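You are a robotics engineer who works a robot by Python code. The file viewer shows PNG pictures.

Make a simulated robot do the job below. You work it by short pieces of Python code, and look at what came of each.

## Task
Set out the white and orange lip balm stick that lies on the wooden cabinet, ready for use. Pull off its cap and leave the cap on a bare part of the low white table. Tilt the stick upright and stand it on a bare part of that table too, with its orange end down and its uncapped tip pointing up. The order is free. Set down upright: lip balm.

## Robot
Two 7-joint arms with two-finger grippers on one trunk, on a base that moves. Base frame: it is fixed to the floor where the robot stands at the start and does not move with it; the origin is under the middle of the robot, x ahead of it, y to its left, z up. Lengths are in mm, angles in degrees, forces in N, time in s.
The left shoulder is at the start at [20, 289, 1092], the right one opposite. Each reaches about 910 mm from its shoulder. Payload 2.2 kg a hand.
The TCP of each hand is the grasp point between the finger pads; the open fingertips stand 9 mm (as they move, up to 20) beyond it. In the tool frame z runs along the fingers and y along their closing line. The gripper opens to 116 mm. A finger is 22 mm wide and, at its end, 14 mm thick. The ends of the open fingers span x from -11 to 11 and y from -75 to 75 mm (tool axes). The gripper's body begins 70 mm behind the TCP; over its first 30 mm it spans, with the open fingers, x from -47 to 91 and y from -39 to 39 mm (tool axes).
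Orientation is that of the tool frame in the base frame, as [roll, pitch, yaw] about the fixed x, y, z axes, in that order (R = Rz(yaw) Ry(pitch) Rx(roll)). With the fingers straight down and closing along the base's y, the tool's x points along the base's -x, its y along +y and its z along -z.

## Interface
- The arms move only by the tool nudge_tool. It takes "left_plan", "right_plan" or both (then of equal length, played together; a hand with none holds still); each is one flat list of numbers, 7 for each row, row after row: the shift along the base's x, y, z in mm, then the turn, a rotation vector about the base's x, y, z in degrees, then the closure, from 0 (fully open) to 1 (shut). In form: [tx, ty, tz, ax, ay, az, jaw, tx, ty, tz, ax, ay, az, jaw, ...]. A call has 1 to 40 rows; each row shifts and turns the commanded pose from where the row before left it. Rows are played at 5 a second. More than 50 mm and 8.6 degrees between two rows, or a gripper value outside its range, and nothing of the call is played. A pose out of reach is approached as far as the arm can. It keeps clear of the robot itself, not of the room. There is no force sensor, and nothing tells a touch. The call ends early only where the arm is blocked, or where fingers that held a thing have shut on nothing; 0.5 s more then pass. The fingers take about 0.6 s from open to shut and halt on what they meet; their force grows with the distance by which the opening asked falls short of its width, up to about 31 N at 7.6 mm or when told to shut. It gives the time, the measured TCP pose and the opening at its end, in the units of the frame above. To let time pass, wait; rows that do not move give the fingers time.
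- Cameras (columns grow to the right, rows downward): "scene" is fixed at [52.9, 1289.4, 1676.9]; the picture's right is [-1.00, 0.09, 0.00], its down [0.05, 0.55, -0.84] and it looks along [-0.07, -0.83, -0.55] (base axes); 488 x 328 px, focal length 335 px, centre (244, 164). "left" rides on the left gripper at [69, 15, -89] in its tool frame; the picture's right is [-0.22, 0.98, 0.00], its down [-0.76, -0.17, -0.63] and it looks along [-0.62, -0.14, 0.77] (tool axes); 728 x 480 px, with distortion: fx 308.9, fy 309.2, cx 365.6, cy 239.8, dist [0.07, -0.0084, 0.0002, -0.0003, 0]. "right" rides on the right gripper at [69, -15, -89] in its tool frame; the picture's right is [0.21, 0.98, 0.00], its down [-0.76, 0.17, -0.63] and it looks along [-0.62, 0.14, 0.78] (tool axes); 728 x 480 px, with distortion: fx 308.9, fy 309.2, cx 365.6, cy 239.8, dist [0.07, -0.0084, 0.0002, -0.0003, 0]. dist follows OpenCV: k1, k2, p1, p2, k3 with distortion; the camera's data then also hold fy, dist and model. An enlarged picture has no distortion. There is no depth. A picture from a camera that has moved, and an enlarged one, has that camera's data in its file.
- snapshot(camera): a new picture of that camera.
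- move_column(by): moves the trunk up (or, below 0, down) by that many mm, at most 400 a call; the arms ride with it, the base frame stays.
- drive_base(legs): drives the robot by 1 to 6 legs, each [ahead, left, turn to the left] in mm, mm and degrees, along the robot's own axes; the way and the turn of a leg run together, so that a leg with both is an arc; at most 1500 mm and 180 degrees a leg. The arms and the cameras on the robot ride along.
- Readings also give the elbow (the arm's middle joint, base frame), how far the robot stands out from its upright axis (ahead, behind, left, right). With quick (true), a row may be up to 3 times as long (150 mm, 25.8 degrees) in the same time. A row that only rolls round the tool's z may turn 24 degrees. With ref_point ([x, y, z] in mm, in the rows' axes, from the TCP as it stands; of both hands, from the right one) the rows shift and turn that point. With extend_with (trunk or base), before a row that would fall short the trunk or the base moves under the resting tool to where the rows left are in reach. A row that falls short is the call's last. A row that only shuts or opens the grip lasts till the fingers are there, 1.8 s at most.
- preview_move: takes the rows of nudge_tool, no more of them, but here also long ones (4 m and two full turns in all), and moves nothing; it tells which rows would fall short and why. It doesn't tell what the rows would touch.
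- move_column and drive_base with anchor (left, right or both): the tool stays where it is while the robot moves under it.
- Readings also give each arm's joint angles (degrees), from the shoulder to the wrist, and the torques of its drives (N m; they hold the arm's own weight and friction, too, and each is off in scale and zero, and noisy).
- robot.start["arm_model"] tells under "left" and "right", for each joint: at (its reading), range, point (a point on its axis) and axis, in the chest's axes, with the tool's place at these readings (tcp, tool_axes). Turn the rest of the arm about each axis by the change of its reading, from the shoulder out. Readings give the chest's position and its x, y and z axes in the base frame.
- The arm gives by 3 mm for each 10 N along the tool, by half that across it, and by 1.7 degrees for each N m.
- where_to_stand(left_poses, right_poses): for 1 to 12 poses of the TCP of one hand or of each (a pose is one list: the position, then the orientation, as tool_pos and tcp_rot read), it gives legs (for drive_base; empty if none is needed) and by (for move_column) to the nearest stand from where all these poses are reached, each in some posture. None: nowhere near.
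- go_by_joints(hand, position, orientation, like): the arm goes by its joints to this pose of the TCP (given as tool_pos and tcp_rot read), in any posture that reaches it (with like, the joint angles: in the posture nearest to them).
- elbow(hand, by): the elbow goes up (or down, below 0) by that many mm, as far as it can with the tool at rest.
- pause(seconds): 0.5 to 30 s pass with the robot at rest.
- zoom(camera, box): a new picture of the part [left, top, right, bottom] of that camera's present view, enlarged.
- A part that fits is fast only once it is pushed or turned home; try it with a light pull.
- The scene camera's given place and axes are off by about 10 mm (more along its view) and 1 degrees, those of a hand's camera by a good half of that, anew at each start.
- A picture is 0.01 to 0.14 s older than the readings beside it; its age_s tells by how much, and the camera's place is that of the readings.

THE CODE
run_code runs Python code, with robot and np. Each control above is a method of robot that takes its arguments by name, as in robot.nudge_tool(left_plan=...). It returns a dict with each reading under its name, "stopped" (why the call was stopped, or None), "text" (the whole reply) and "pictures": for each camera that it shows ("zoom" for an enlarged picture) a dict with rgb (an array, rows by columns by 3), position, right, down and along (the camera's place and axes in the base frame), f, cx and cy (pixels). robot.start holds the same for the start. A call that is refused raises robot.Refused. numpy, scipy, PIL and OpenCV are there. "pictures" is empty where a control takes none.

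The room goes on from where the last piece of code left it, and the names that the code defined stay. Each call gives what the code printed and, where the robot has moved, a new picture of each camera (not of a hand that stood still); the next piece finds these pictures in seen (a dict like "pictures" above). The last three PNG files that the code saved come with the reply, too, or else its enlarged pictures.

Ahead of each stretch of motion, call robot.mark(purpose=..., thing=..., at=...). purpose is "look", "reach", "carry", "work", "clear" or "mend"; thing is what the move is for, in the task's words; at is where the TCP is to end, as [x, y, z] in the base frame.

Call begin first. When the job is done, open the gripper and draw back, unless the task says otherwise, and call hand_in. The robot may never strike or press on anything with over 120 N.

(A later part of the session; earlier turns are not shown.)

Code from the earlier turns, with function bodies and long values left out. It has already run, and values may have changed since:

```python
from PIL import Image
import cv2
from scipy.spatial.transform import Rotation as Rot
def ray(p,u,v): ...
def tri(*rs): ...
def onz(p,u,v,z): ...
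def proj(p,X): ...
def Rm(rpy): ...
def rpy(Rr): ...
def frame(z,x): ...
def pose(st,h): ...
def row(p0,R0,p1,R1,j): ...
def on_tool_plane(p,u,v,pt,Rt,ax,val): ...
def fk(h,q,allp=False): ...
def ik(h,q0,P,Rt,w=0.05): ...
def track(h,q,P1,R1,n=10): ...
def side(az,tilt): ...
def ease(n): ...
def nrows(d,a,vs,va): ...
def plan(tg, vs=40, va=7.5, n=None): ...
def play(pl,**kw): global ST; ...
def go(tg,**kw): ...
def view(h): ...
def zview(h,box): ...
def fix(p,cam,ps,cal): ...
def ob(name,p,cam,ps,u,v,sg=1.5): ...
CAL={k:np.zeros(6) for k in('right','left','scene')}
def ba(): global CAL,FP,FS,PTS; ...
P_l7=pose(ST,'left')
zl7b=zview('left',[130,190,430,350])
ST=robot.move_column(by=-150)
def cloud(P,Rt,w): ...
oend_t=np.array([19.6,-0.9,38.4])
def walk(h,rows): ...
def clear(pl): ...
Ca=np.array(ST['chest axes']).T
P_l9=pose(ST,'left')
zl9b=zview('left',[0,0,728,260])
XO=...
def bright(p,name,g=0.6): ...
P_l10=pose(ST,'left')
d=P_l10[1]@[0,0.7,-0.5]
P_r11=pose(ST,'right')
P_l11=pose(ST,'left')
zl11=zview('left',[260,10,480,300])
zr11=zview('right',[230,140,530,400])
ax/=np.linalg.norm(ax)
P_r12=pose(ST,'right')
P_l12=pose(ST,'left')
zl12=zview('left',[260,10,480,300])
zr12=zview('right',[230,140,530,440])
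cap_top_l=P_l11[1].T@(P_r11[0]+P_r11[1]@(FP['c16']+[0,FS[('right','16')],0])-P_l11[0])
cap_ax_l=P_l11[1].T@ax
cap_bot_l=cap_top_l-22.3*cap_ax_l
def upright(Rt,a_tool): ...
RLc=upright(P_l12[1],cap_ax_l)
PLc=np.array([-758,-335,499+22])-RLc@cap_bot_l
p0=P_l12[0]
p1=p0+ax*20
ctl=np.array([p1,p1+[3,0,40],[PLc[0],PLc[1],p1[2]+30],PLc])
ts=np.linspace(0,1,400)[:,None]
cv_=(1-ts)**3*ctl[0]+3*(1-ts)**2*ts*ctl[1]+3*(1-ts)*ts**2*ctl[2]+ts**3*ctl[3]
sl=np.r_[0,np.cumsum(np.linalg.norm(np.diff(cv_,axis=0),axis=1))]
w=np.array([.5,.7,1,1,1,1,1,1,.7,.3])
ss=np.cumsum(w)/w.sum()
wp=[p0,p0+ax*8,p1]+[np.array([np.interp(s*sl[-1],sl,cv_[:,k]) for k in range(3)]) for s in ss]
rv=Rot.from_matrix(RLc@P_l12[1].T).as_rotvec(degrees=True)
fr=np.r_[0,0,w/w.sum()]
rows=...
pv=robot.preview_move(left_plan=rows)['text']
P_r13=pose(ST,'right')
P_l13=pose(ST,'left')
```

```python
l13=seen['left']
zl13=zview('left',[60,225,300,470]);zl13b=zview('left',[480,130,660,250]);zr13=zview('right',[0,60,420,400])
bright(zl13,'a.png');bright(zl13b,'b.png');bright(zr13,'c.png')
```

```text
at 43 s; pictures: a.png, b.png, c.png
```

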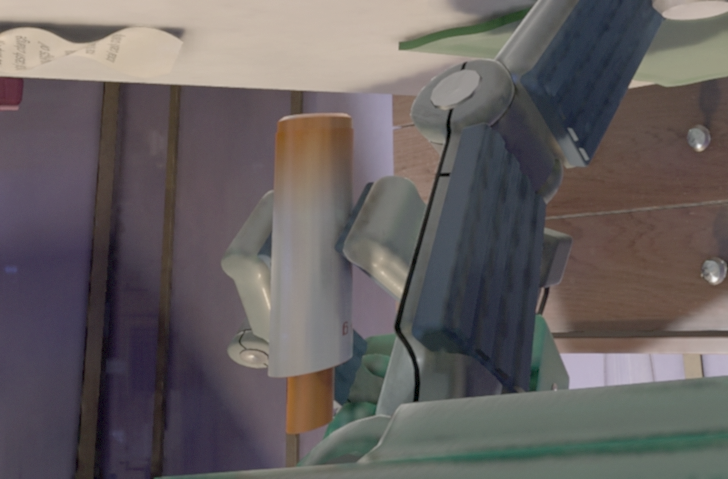

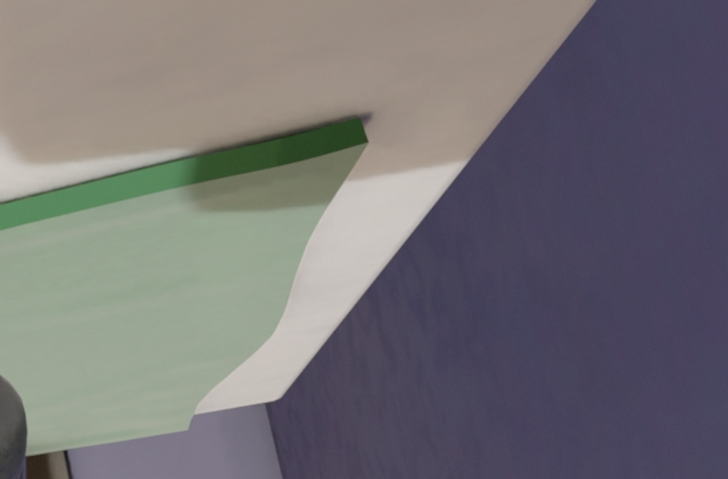

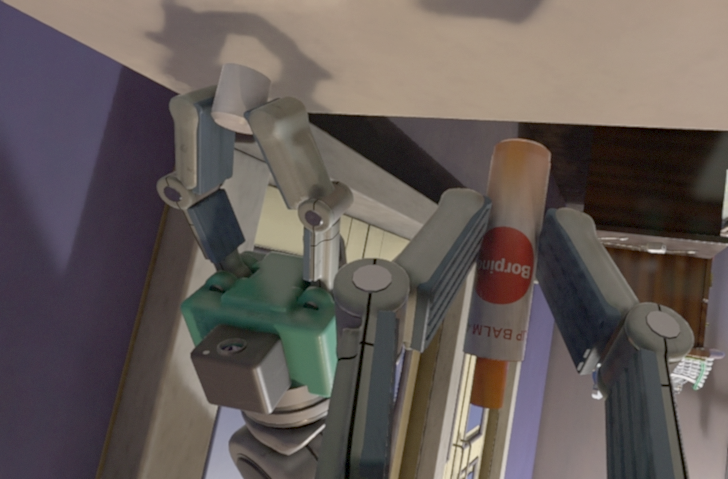

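```python
ob('cl1',zl13b,'left',P_l13,368,142);ob('cl2',zl13,'left',P_l13,399,50)
ob('tf',zl13b,'left',P_l13,279,400);ob('tf',zl7b,'left',P_l7,697,312);ob('tf',zl9b,'left',P_l9,623,137,1)
XO+=[('right',zr13,P_r13,'left',P_l13,171,193,-1,1,'p16'),('right',zr13,P_r13,'left',P_l13,313,217,-1,-1,'p16'),('left',zl13,P_l13,'right',P_r13,252,357,-1,1,'p16')]
ba()
def under(p,q,X):
    o,d=ray(p,*q);t=((X-o)[:2]@d[:2])/(d[:2]@d[:2]);return o+t*d
ZL=fix(zl13,'left',P_l13,CAL);ZR=fix(zr13,'right',P_r13,CAL)
print('table under cloth',under(fix(zl13b,'left',P_l13,CAL),(360,117),PTS['cl1']),under(ZL,(399,42),PTS['cl2']))
def mid(p,a_,b_):
    o,d1=ray(p,*a_);d=d1+ray(p,*b_)[1];return o,d/np.linalg.norm(d)
def axplane(p,l1,l2,r1,r2):
    n1=np.cross(ray(p,*l1)[1],ray(p,*l2)[1]);n2=np.cross(ray(p,*r1)[1],ray(p,*r2)[1]);n=n1/np.linalg.norm(n1)+n2/np.linalg.norm(n2);return n/np.linalg.norm(n)
ZR12=fix(zr12,'right',P_r12,CAL)
n1=axplane(ZL,(275,135),(269,372),(353,130),(352,358));n2=axplane(ZR,(491,155),(465,350),(551,157),(524,358))
a_=np.cross(n1,n2);a_*=np.sign(a_[2])/np.linalg.norm(a_);print('stick axis',np.round(a_,3).tolist(),np.round(n1,3).tolist(),np.round(n2,3).tolist())
print('model axis',np.round(P_r13[1]@P_r11[1].T@ax,3).tolist())
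print('stick bottom',tri(mid(ZL,(278,121),(351,117)),mid(ZR,(495,146),(549,151))),'model',P_r13[0]+P_r13[1]@oend_t)
l13c=fix(l13,'left',P_l13,CAL)
print('cap bottom',tri(mid(l13c,(330,179),(369,175)),mid(ZR,(221,68),(271,82))),'model',P_l13[0]+P_l13[1]@cap_bot_l)
print('cap top',tri(ray(l13c,355.5,229),ray(ZR,234,125)),'model',P_l13[0]+P_l13[1]@cap_top_l)
```

```text
rms 0.7908093978305099 max 3.877340039053457
right [8.81, -1.81, -0.45, 0.25, 0.33, 0.09] [0.5 0.4 0.5 0.1 0.1 0.1]
left [-1.39, 4.53, -0.9, 0.36, -0.13, 0.4] [0.4 0.5 0.5 0.1 0.1 0.1]
scene [-2.07, -1.08, 4.99, -0.47, 0.42, -0.3] [11.4 10.8 11.6  0.4  0.4  0.4]
coin [608.18, -273.19, 663.01] [0.5 0.5 1. ]
capend [600.02, -253.06, 670.0] [0.8 0.8 1.5]
chg [398.82, -131.99, 385.68] [0.9 1.  2.5]
st1 [322.39, 38.89, 357.3] [1.3 2.2 3.2]
st2 [562.66, 33.2, 360.61] [1.4 2.6 3.7]
usb1 [351.81, -208.49, 364.08] [1.1 1.  3.2]
usb2 [441.12, -20.44, 362.2] [1.  2.1 3.8]
cabc [570.46, -325.36, 661.41] [1.  1.2 2.7]
towel [652.89, 62.16, 671.7] [2.5 2.5 3.8]
towel2 [657.37, -89.24, 670.54] [2.8 2.  2.8]
oend [594.64, -165.95, 672.48] [0.9 0.7 1.5]
Ltr [595.65, -223.44, 677.45] [0.5 0.5 1.2]
tc [-672.04, -462.28, 498.87] [1.2 2.  1.5]
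cl1 [-862.63, -434.1, 505.75] [0.8 0.6 0.5]
cl2 [-857.07, -131.87, 503.93] [0.9 1.2 1.8]
tf [-1168.11, -454.24, 500.93] [3.5 1.4 1.2]
t69 [10.56, 36.28, 16.93] [0.4 0.4 0.9]
b69 [8.99, 34.7, -23.62] [0.4 0.3 0.6]
p69 [12.02, 46.87, -27.82] [1.4 1.  1.4]
t114 [10.83, 65.24, 8.89] [0.3 0.5 0.6]
p114 [13.07, 60.29, -37.91] [1.1 1.1 1. ]
t43 [10.89, 22.79, 20.8] [0.5 0.4 0.7]
p43 [13.47, 40.0, -23.84] [0.9 0.6 0.8]
c16 [-42.1, 0.45, -22.86] [0.7 0.4 0.5]
p16 [13.2, 31.43, -22.54] [0.3 0.2 0.3]
t39 [10.77, 20.41, 18.18] [0.4 0.2 0.8]
p39 [12.97, 37.53, -24.86] [0.7 0.7 0.9]
('left', '114') -1.24 0.5
('left', '16') -2.07 0.5
('left', '39') -0.63 0.3
('right', '114') -2.11 0.4
('right', '16') -0.37 0.3
('right', '43') -0.23 0.4
('right', '69') 1.92 0.3
table under cloth [-862.7 -434.   501.6] [-857.  -131.8  502.2]
stick axis [-0.007, 0.025, 1.0] [0.826, 0.564, -0.008] [-0.277, -0.961, 0.022]
model axis [0.009, 0.015, 1.0]
stick bottom (array([-759.6, -215.1,  549.9]), [0.8, 0.8]) model [-761.8 -214.2  548.6]
cap bottom (array([-754.7, -336.3,  522.4]), [0.9, 0.9]) model [-758.  -336.1  521.8]
cap top (array([-756.4, -335.2,  544.3]), [0.7, 0.7]) model [-757.9 -336.1  544.1]
at 43 s; pictures: none, as the robot has not moved
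```

```python
st_ax=P_r13[1].T@np.array([-0.002,0.023,1.]);st_bot=P_r13[1].T@(np.array([-760.3,-214.8,549.4])-P_r13[0])
RRs=upright(P_r13[1],st_ax)
PRs=np.array([-760.3,-214.8,502.3])-RRs@st_bot
PLs=P_l13[0]-[0,0,522.2-502.2]
pl=plan({'right':(PRs,RRs,None),'left':(PLs,P_l13[1],None)},vs=12)
pv=robot.preview_move(**pl)['text'];print(pv);assert pv.startswith('every')
robot.mark(purpose='carry',thing='lip balm stick and its cap',at=[float(round(x)) for x in PRs])
play(pl)
P_r14=pose(ST,'right');P_l14=pose(ST,'left')
sb=P_r14[0]+P_r14[1]@st_bot;cb=P_l14[0]+P_l14[1]@cap_bot_l;print(sb,cb)
l14=robot.snapshot(camera='left')['pictures']['left'];r14=robot.snapshot(camera='right')['pictures']['right']
def zat(h,pic,X,w=60,hh=40):
    c=proj(fix(pic,h,pose(ST,h),CAL),X);return zview(h,[max(0,c[0]-w),max(0,c[1]-hh),min(728,c[0]+w),min(480,c[1]+hh)])
def quad(ps,name,g=0.6):
    ims=[cv2.resize((255*(p['rgb']/255.)**g).astype(np.uint8),(720,480))[::-1,::-1] for p in ps]
    Image.fromarray(np.vstack([np.hstack(ims[:2]),np.hstack(ims[2:])])).save(name)
Q14=[zat('left',l14,sb),zat('right',r14,sb),zat('left',l14,cb),zat('right',r14,cb)];quad(Q14,'a.png')
```

```text
every row is in reach
t: 44.2
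left_tool_pos: [-746.1, -338.0, 527.1]
left_tcp_rot: [-178.6, 39.9, -12.6]
left_width: 16.4
left_joint angles: [94.6, 20.2, 36.3, 83.4, 37.6, -1.7, -113.1]
left_joint torques: [28.85, -1.33, 4.78, -3.06, 0.1, -0.27, -0.15]
left_elbow: [-394.4, -385.4, 944.8]
right_tool_pos: [-775.1, -209.0, 541.6]
right_tcp_rot: [178.4, 44.4, 155.4]
right_width: 16.1
right_joint angles: [80.1, 7.8, 59.2, 55.5, -25.1, -53.2, -99.1]
right_joint torques: [20.38, 1.43, 8.54, -1.41, 0.92, -0.19, -0.07]
right_elbow: [-871.0, 135.1, 867.5]
left joints allow a turn about the tool's z of: [170.0, -320.0]
right joints allow a turn about the tool's z of: [300.0, -80.0]
trunk travel left (down, up): [-85.0, 405.0]
robot x, y, heading: [-378.7, 153.8, -138.5]
stands out: [651.0, 312.0, 479.0, 396.0]
chest position: [-387.9, 151.9, 942.7]
chest axes: [[-0.745, -0.667, -0.0052], [0.667, -0.745, -0.0007], [-0.0034, -0.004, 1.0]]
[-761.8 -214.8  501.2] [-757.6 -334.4  501.1]
at 44 s; pictures: scene, right, left, a.png
```

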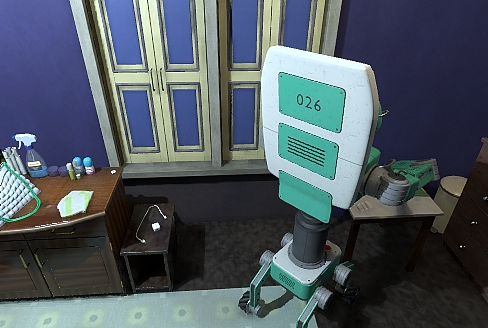

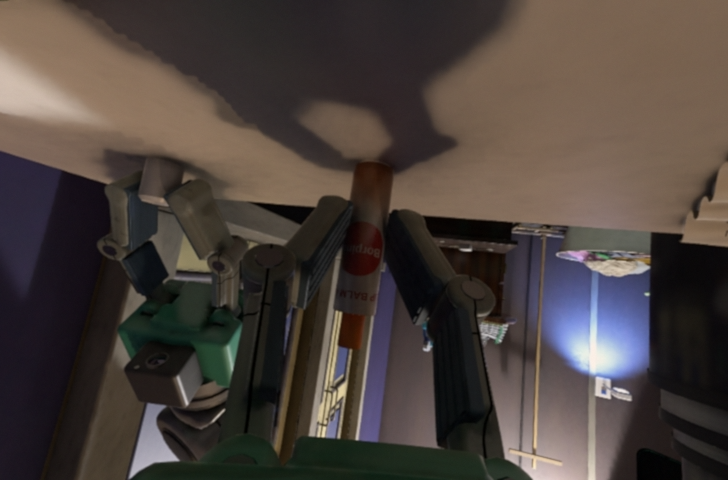

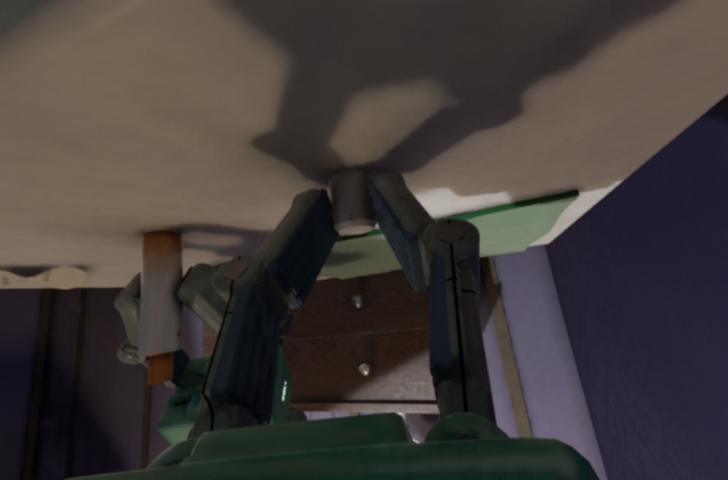

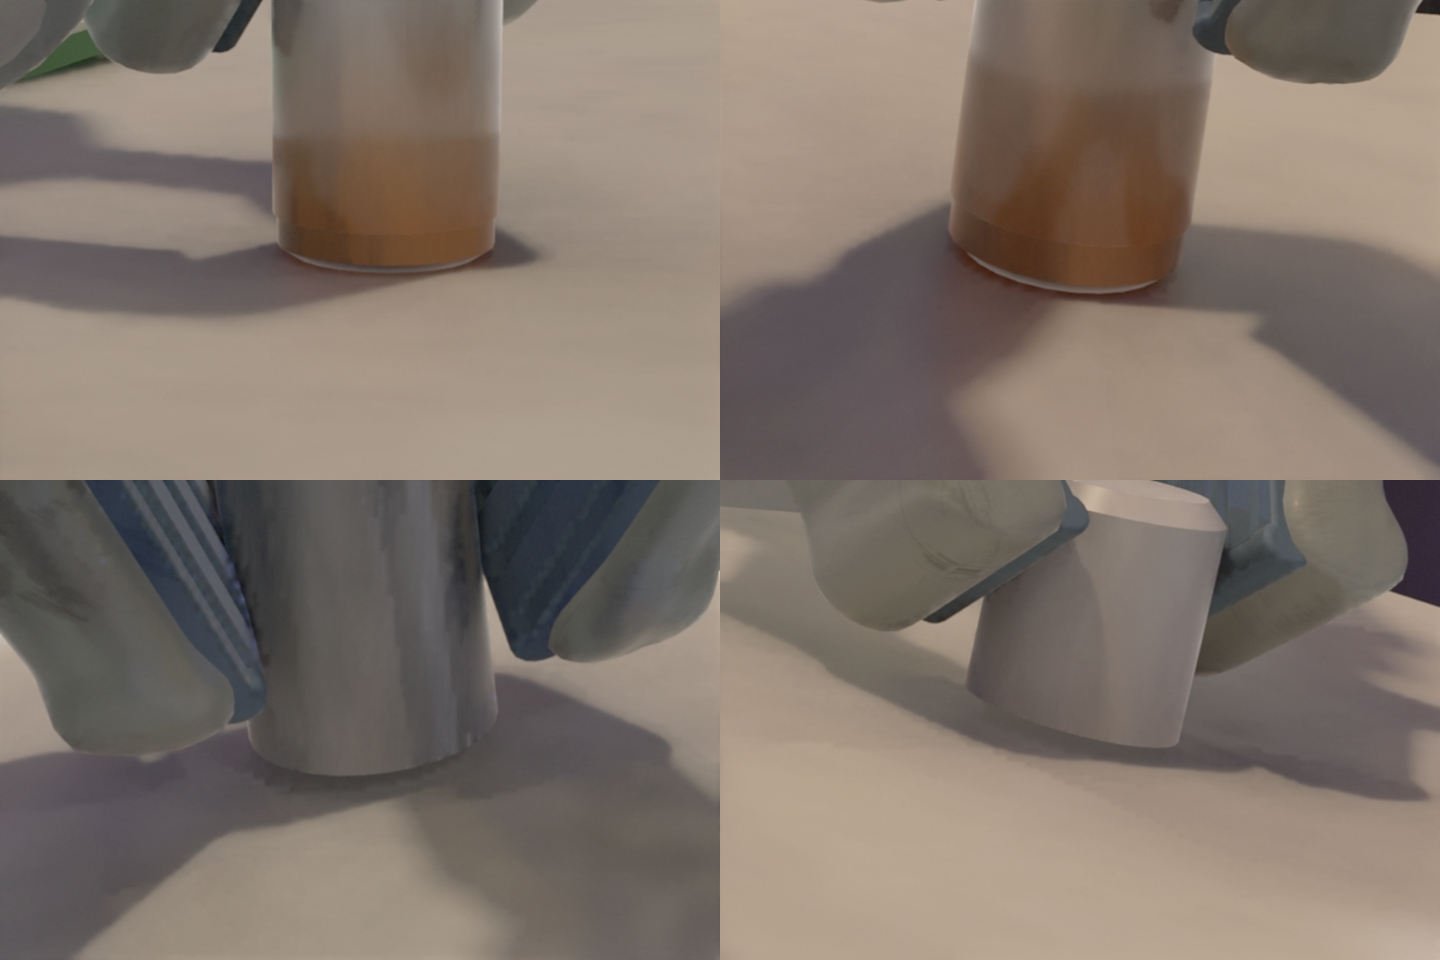

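```python
play({'left_plan':[0,0,-1.4,0,0,0,.93],'right_plan':[0,0,-0.9,0,0,0,.93]})
P_r15=pose(ST,'right');P_l15=pose(ST,'left')
Q15=[zat('left',l14,sb),zat('right',r14,sb),zat('left',l14,cb),zat('right',r14,cb)];quad(Q15,'a.png')
zl15=zview('left',[60,215,300,400]);zr15=zview('right',[230,140,530,400]);bright(zl15,'b.png');bright(zr15,'c.png')
```

```text
t: 44.7
left_tool_pos: [-746.4, -337.7, 526.0]
left_tcp_rot: [-178.6, 39.9, -12.6]
left_width: 16.4
left_joint angles: [94.3, 20.1, 36.4, 83.2, 37.5, -1.7, -113.1]
left_joint torques: [28.6, -0.29, 4.94, -2.84, -0.01, -0.21, -0.2]
left_elbow: [-395.2, -382.9, 939.5]
right_tool_pos: [-775.0, -208.8, 541.6]
right_tcp_rot: [178.4, 44.6, 155.4]
right_width: 16.1
right_joint angles: [80.1, 7.8, 59.2, 55.6, -25.1, -53.1, -99.1]
right_joint torques: [19.8, 1.08, 8.4, -1.11, 0.83, -0.11, -0.1]
right_elbow: [-871.0, 135.1, 867.5]
left joints allow a turn about the tool's z of: [170.0, -320.0]
right joints allow a turn about the tool's z of: [300.0, -80.0]
trunk travel left (down, up): [-85.0, 405.0]
robot x, y, heading: [-378.7, 153.8, -138.5]
stands out: [651.0, 312.0, 478.0, 396.0]
chest position: [-387.8, 152.0, 942.7]
chest axes: [[-0.745, -0.667, -0.0051], [0.667, -0.745, -0.0006], [-0.0034, -0.0039, 1.0]]
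at 45 s; pictures: scene, a.png, b.png, c.png
```

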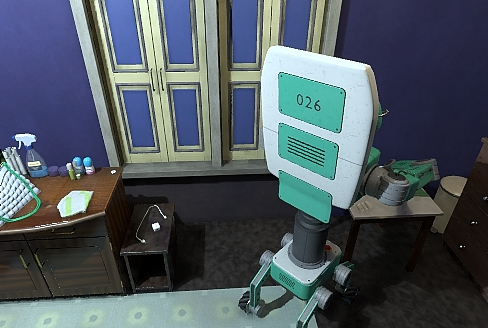

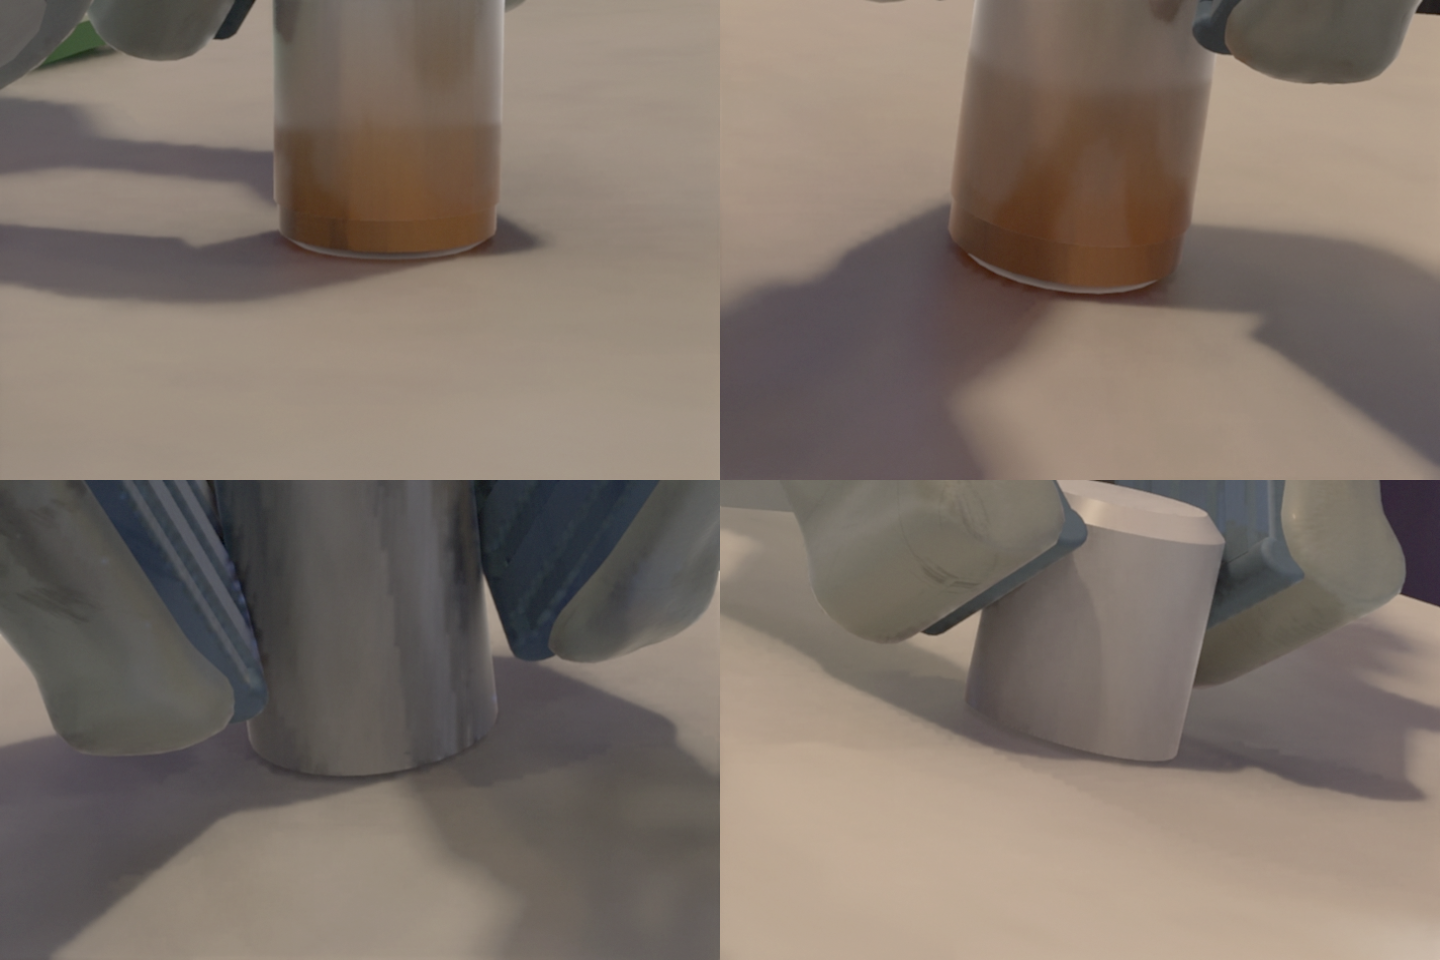

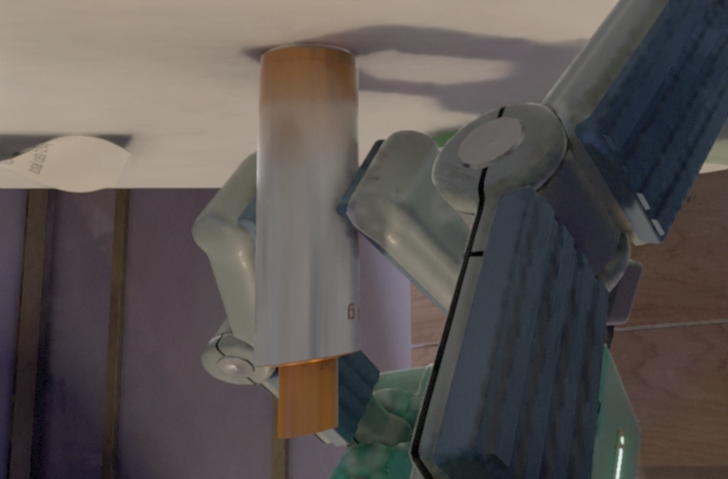

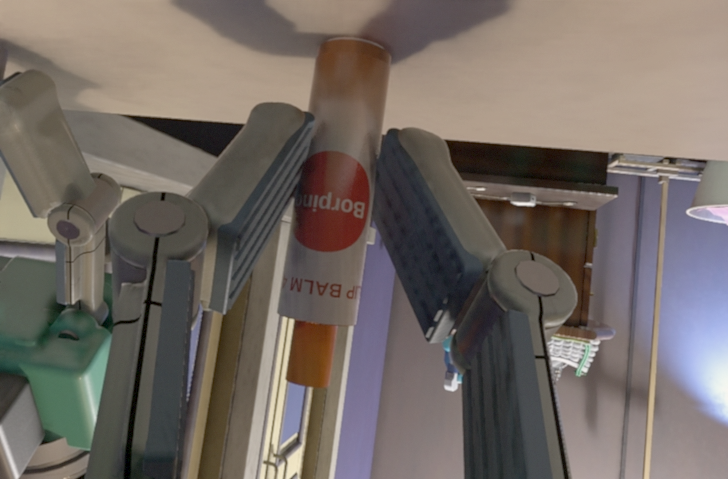

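```python
ZL=fix(zl15,'left',P_l15,CAL);ZR=fix(zr15,'right',P_r15,CAL)
n1=axplane(ZL,(260,70),(254,360),(358,70),(360,347));n2=axplane(ZR,(315,58),(278,312),(391,66),(355,322))
a_=np.cross(n1,n2);a_*=np.sign(a_[2])/np.linalg.norm(a_);lean=np.degrees(np.arccos(a_[2]));print('lean',lean,np.round(a_,3).tolist())
assert lean<3
robot.mark(purpose='clear',thing='lip balm stick and its cap',at=[float(round(x)) for x in P_r15[0]])
rows=[]
for j in (0.865,0.83,0.79,0.72,0.62): rows+=[0,0,0,0,0,0,j]
play({'left_plan':rows,'right_plan':rows})
```

```text
lean 0.8916012859204621 [0.01, -0.012, 1.0]
t: 47.1
left_tool_pos: [-746.3, -337.6, 526.3]
left_tcp_rot: [-178.2, 39.9, -12.4]
left_width: 42.4
left_joint angles: [94.5, 20.0, 36.1, 83.1, 37.6, -2.1, -112.8]
left_joint torques: [28.69, -0.6, 4.81, -3.11, 0.11, -0.29, -0.16]
left_elbow: [-394.1, -385.3, 945.1]
right_tool_pos: [-774.9, -209.8, 539.2]
right_tcp_rot: [178.1, 44.4, 155.1]
right_width: 42.7
right_joint angles: [80.2, 7.6, 59.1, 55.2, -25.1, -53.4, -98.9]
right_joint torques: [19.71, 0.27, 9.0, -1.62, 1.08, -0.32, -0.16]
right_elbow: [-872.3, 133.7, 864.3]
left joints allow a turn about the tool's z of: [170.0, -320.0]
right joints allow a turn about the tool's z of: [300.0, -80.0]
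trunk travel left (down, up): [-85.0, 405.0]
robot x, y, heading: [-378.7, 153.8, -138.5]
stands out: [652.0, 312.0, 478.0, 394.0]
chest position: [-387.9, 151.9, 942.7]
chest axes: [[-0.745, -0.667, -0.0052], [0.6671, -0.745, -0.0007], [-0.0035, -0.004, 1.0]]
at 47 s; pictures: scene, right, left
```

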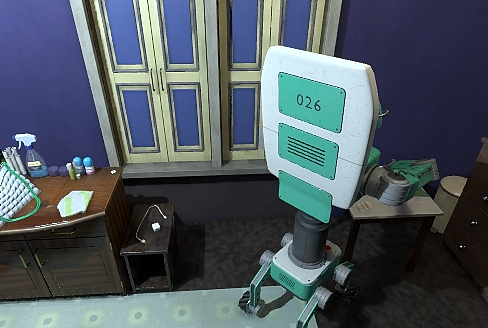

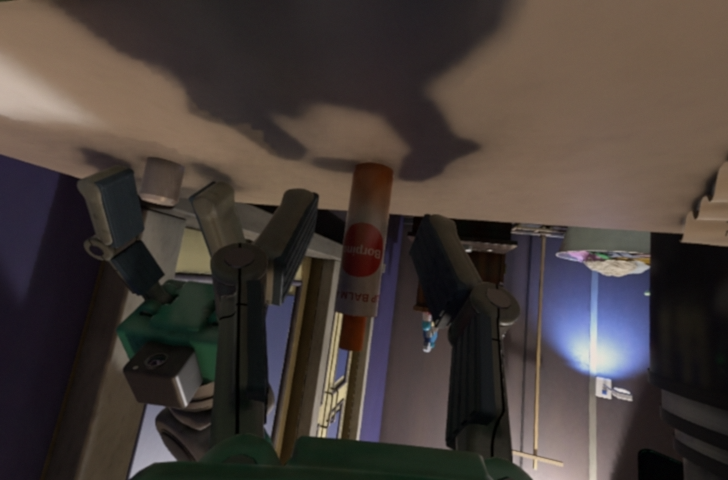

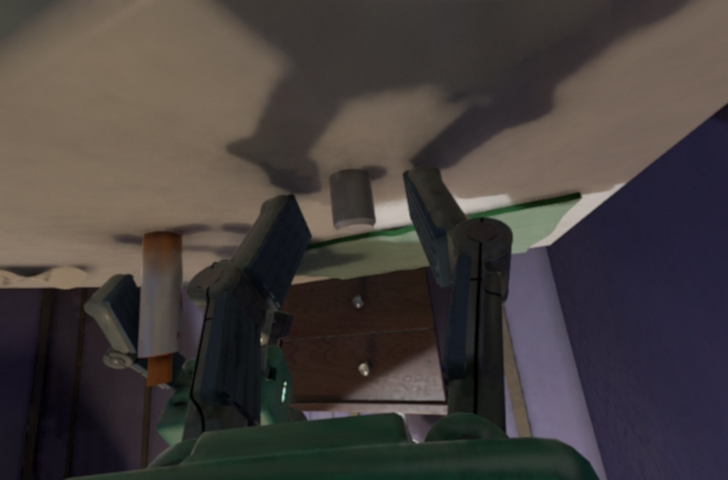

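```python
pr_,Rr_=pose(ST,'right');pl_,Rl_=pose(ST,'left')
pl=plan({'right':(pr_+[-70,32,115],Rr_,0.0),'left':(pl_+[35,-5,120],Rl_,0.0)},vs=30)
clear(pl);pv=robot.preview_move(**pl)['text'];print(pv);assert pv.startswith('every')
Cc=np.array(ST['chest position'])
q=track('left',np.array(ST['left_joint angles']),Ca.T@(pl_+[35,-5,120]-Cc),Ca.T@Rl_);el=Cc+Ca@fk('left',q,True)[2][3];print(el);assert el[1]>-435
robot.mark(purpose='clear',thing='lip balm stick and its cap',at=[float(round(x)) for x in pr_+[-70,32,115]])
play(pl)
P_r16=pose(ST,'right');P_l16=pose(ST,'left')
za_=zview('left',[60,0,600,260]);zb_=zview('right',[120,0,620,260])
for p,n in((za_,'a.png'),(zb_,'b.png')): Image.fromarray((255*(p['rgb']/255.)**.7).astype(np.uint8)[::-1,::-1]).save(n)
bright(robot.zoom(camera='scene',box=[0,60,280,260])['pictures']['zoom'],'c.png',1)
```

```text
42 67 | 51 73 | 70 84 | 91 99 | 113 115 | 129 128 | 136 134 | every row is in reach
left q [ 114.4   22.7   28.    99.    40.8   -3.9 -108.4] err 0.0 elbow [337.6 418.7 117. ] wrist [ 498.9  264.1 -135.8]
[-360.7 -385.3 1059.5]
t: 48.9
left_tool_pos: [-711.6, -341.6, 645.3]
left_tcp_rot: [-178.7, 39.7, -12.9]
left_width: 114.8
left_joint angles: [115.2, 23.2, 28.0, 100.1, 38.2, -3.2, -106.5]
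left_joint torques: [26.4, -2.51, 4.51, -4.61, 0.11, -0.29, -0.13]
left_elbow: [-359.5, -384.6, 1063.2]
right_tool_pos: [-844.4, -176.8, 654.3]
right_tcp_rot: [178.7, 44.1, 155.3]
right_width: 114.0
right_joint angles: [92.4, 18.1, 60.3, 64.5, -24.7, -60.7, -95.4]
right_joint torques: [20.38, 1.11, 9.83, -2.59, 1.08, -0.24, -0.12]
right_elbow: [-914.9, 186.2, 940.2]
left joints allow a turn about the tool's z of: [170.0, -310.0]
right joints allow a turn about the tool's z of: [310.0, -90.0]
trunk travel left (down, up): [-85.0, 405.0]
robot x, y, heading: [-378.7, 153.8, -138.5]
stands out: [682.0, 312.0, 498.0, 460.0]
chest position: [-387.8, 152.5, 940.5]
chest axes: [[-0.745, -0.667, -0.0052], [0.667, -0.745, -0.0003], [-0.0036, -0.0037, 1.0]]
at 49 s; pictures: scene, right, left, a.png, b.png, c.png
```

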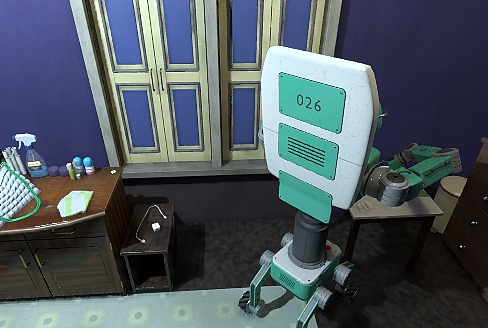

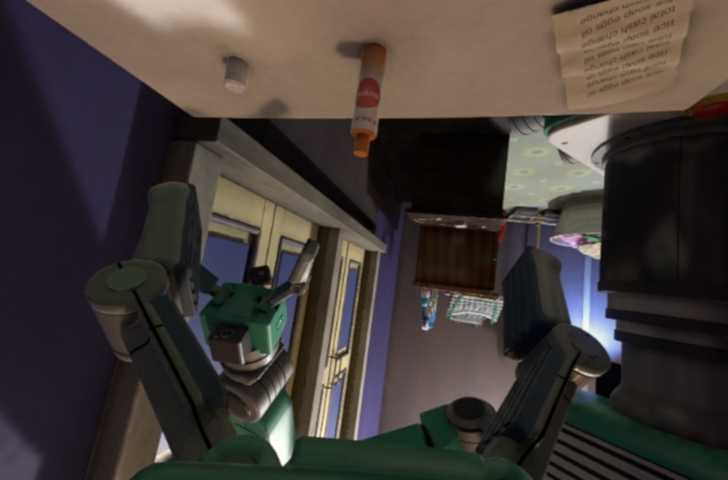

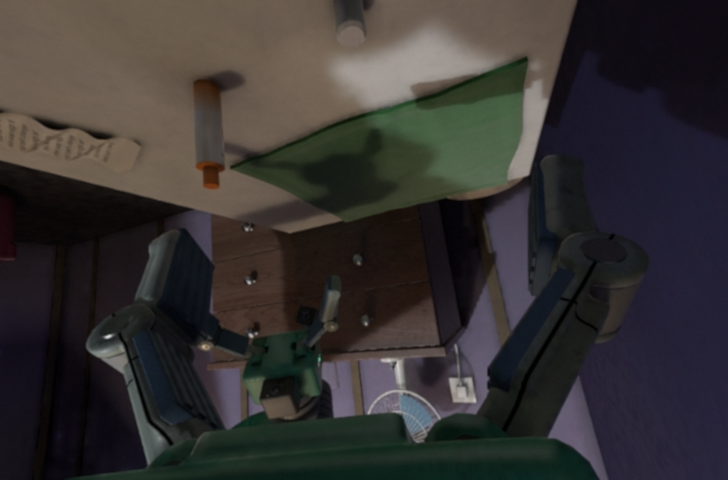

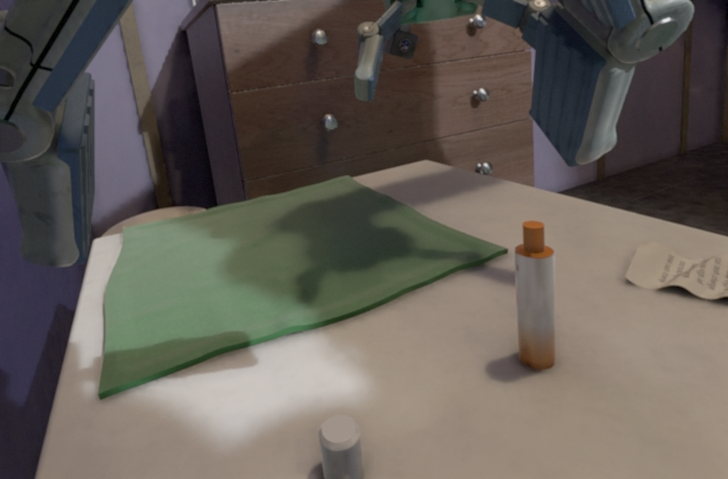

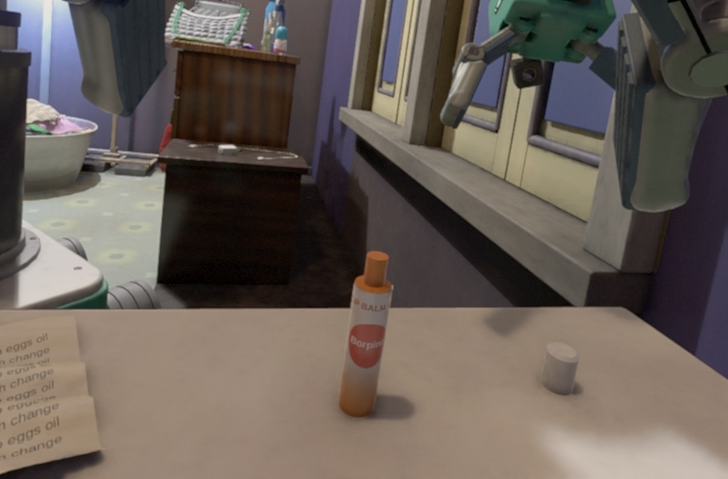

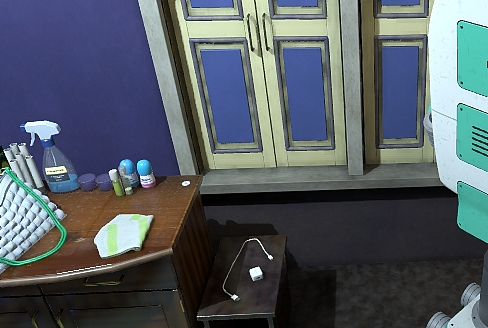

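Request:
hand_in()

```text
Handed in.
```

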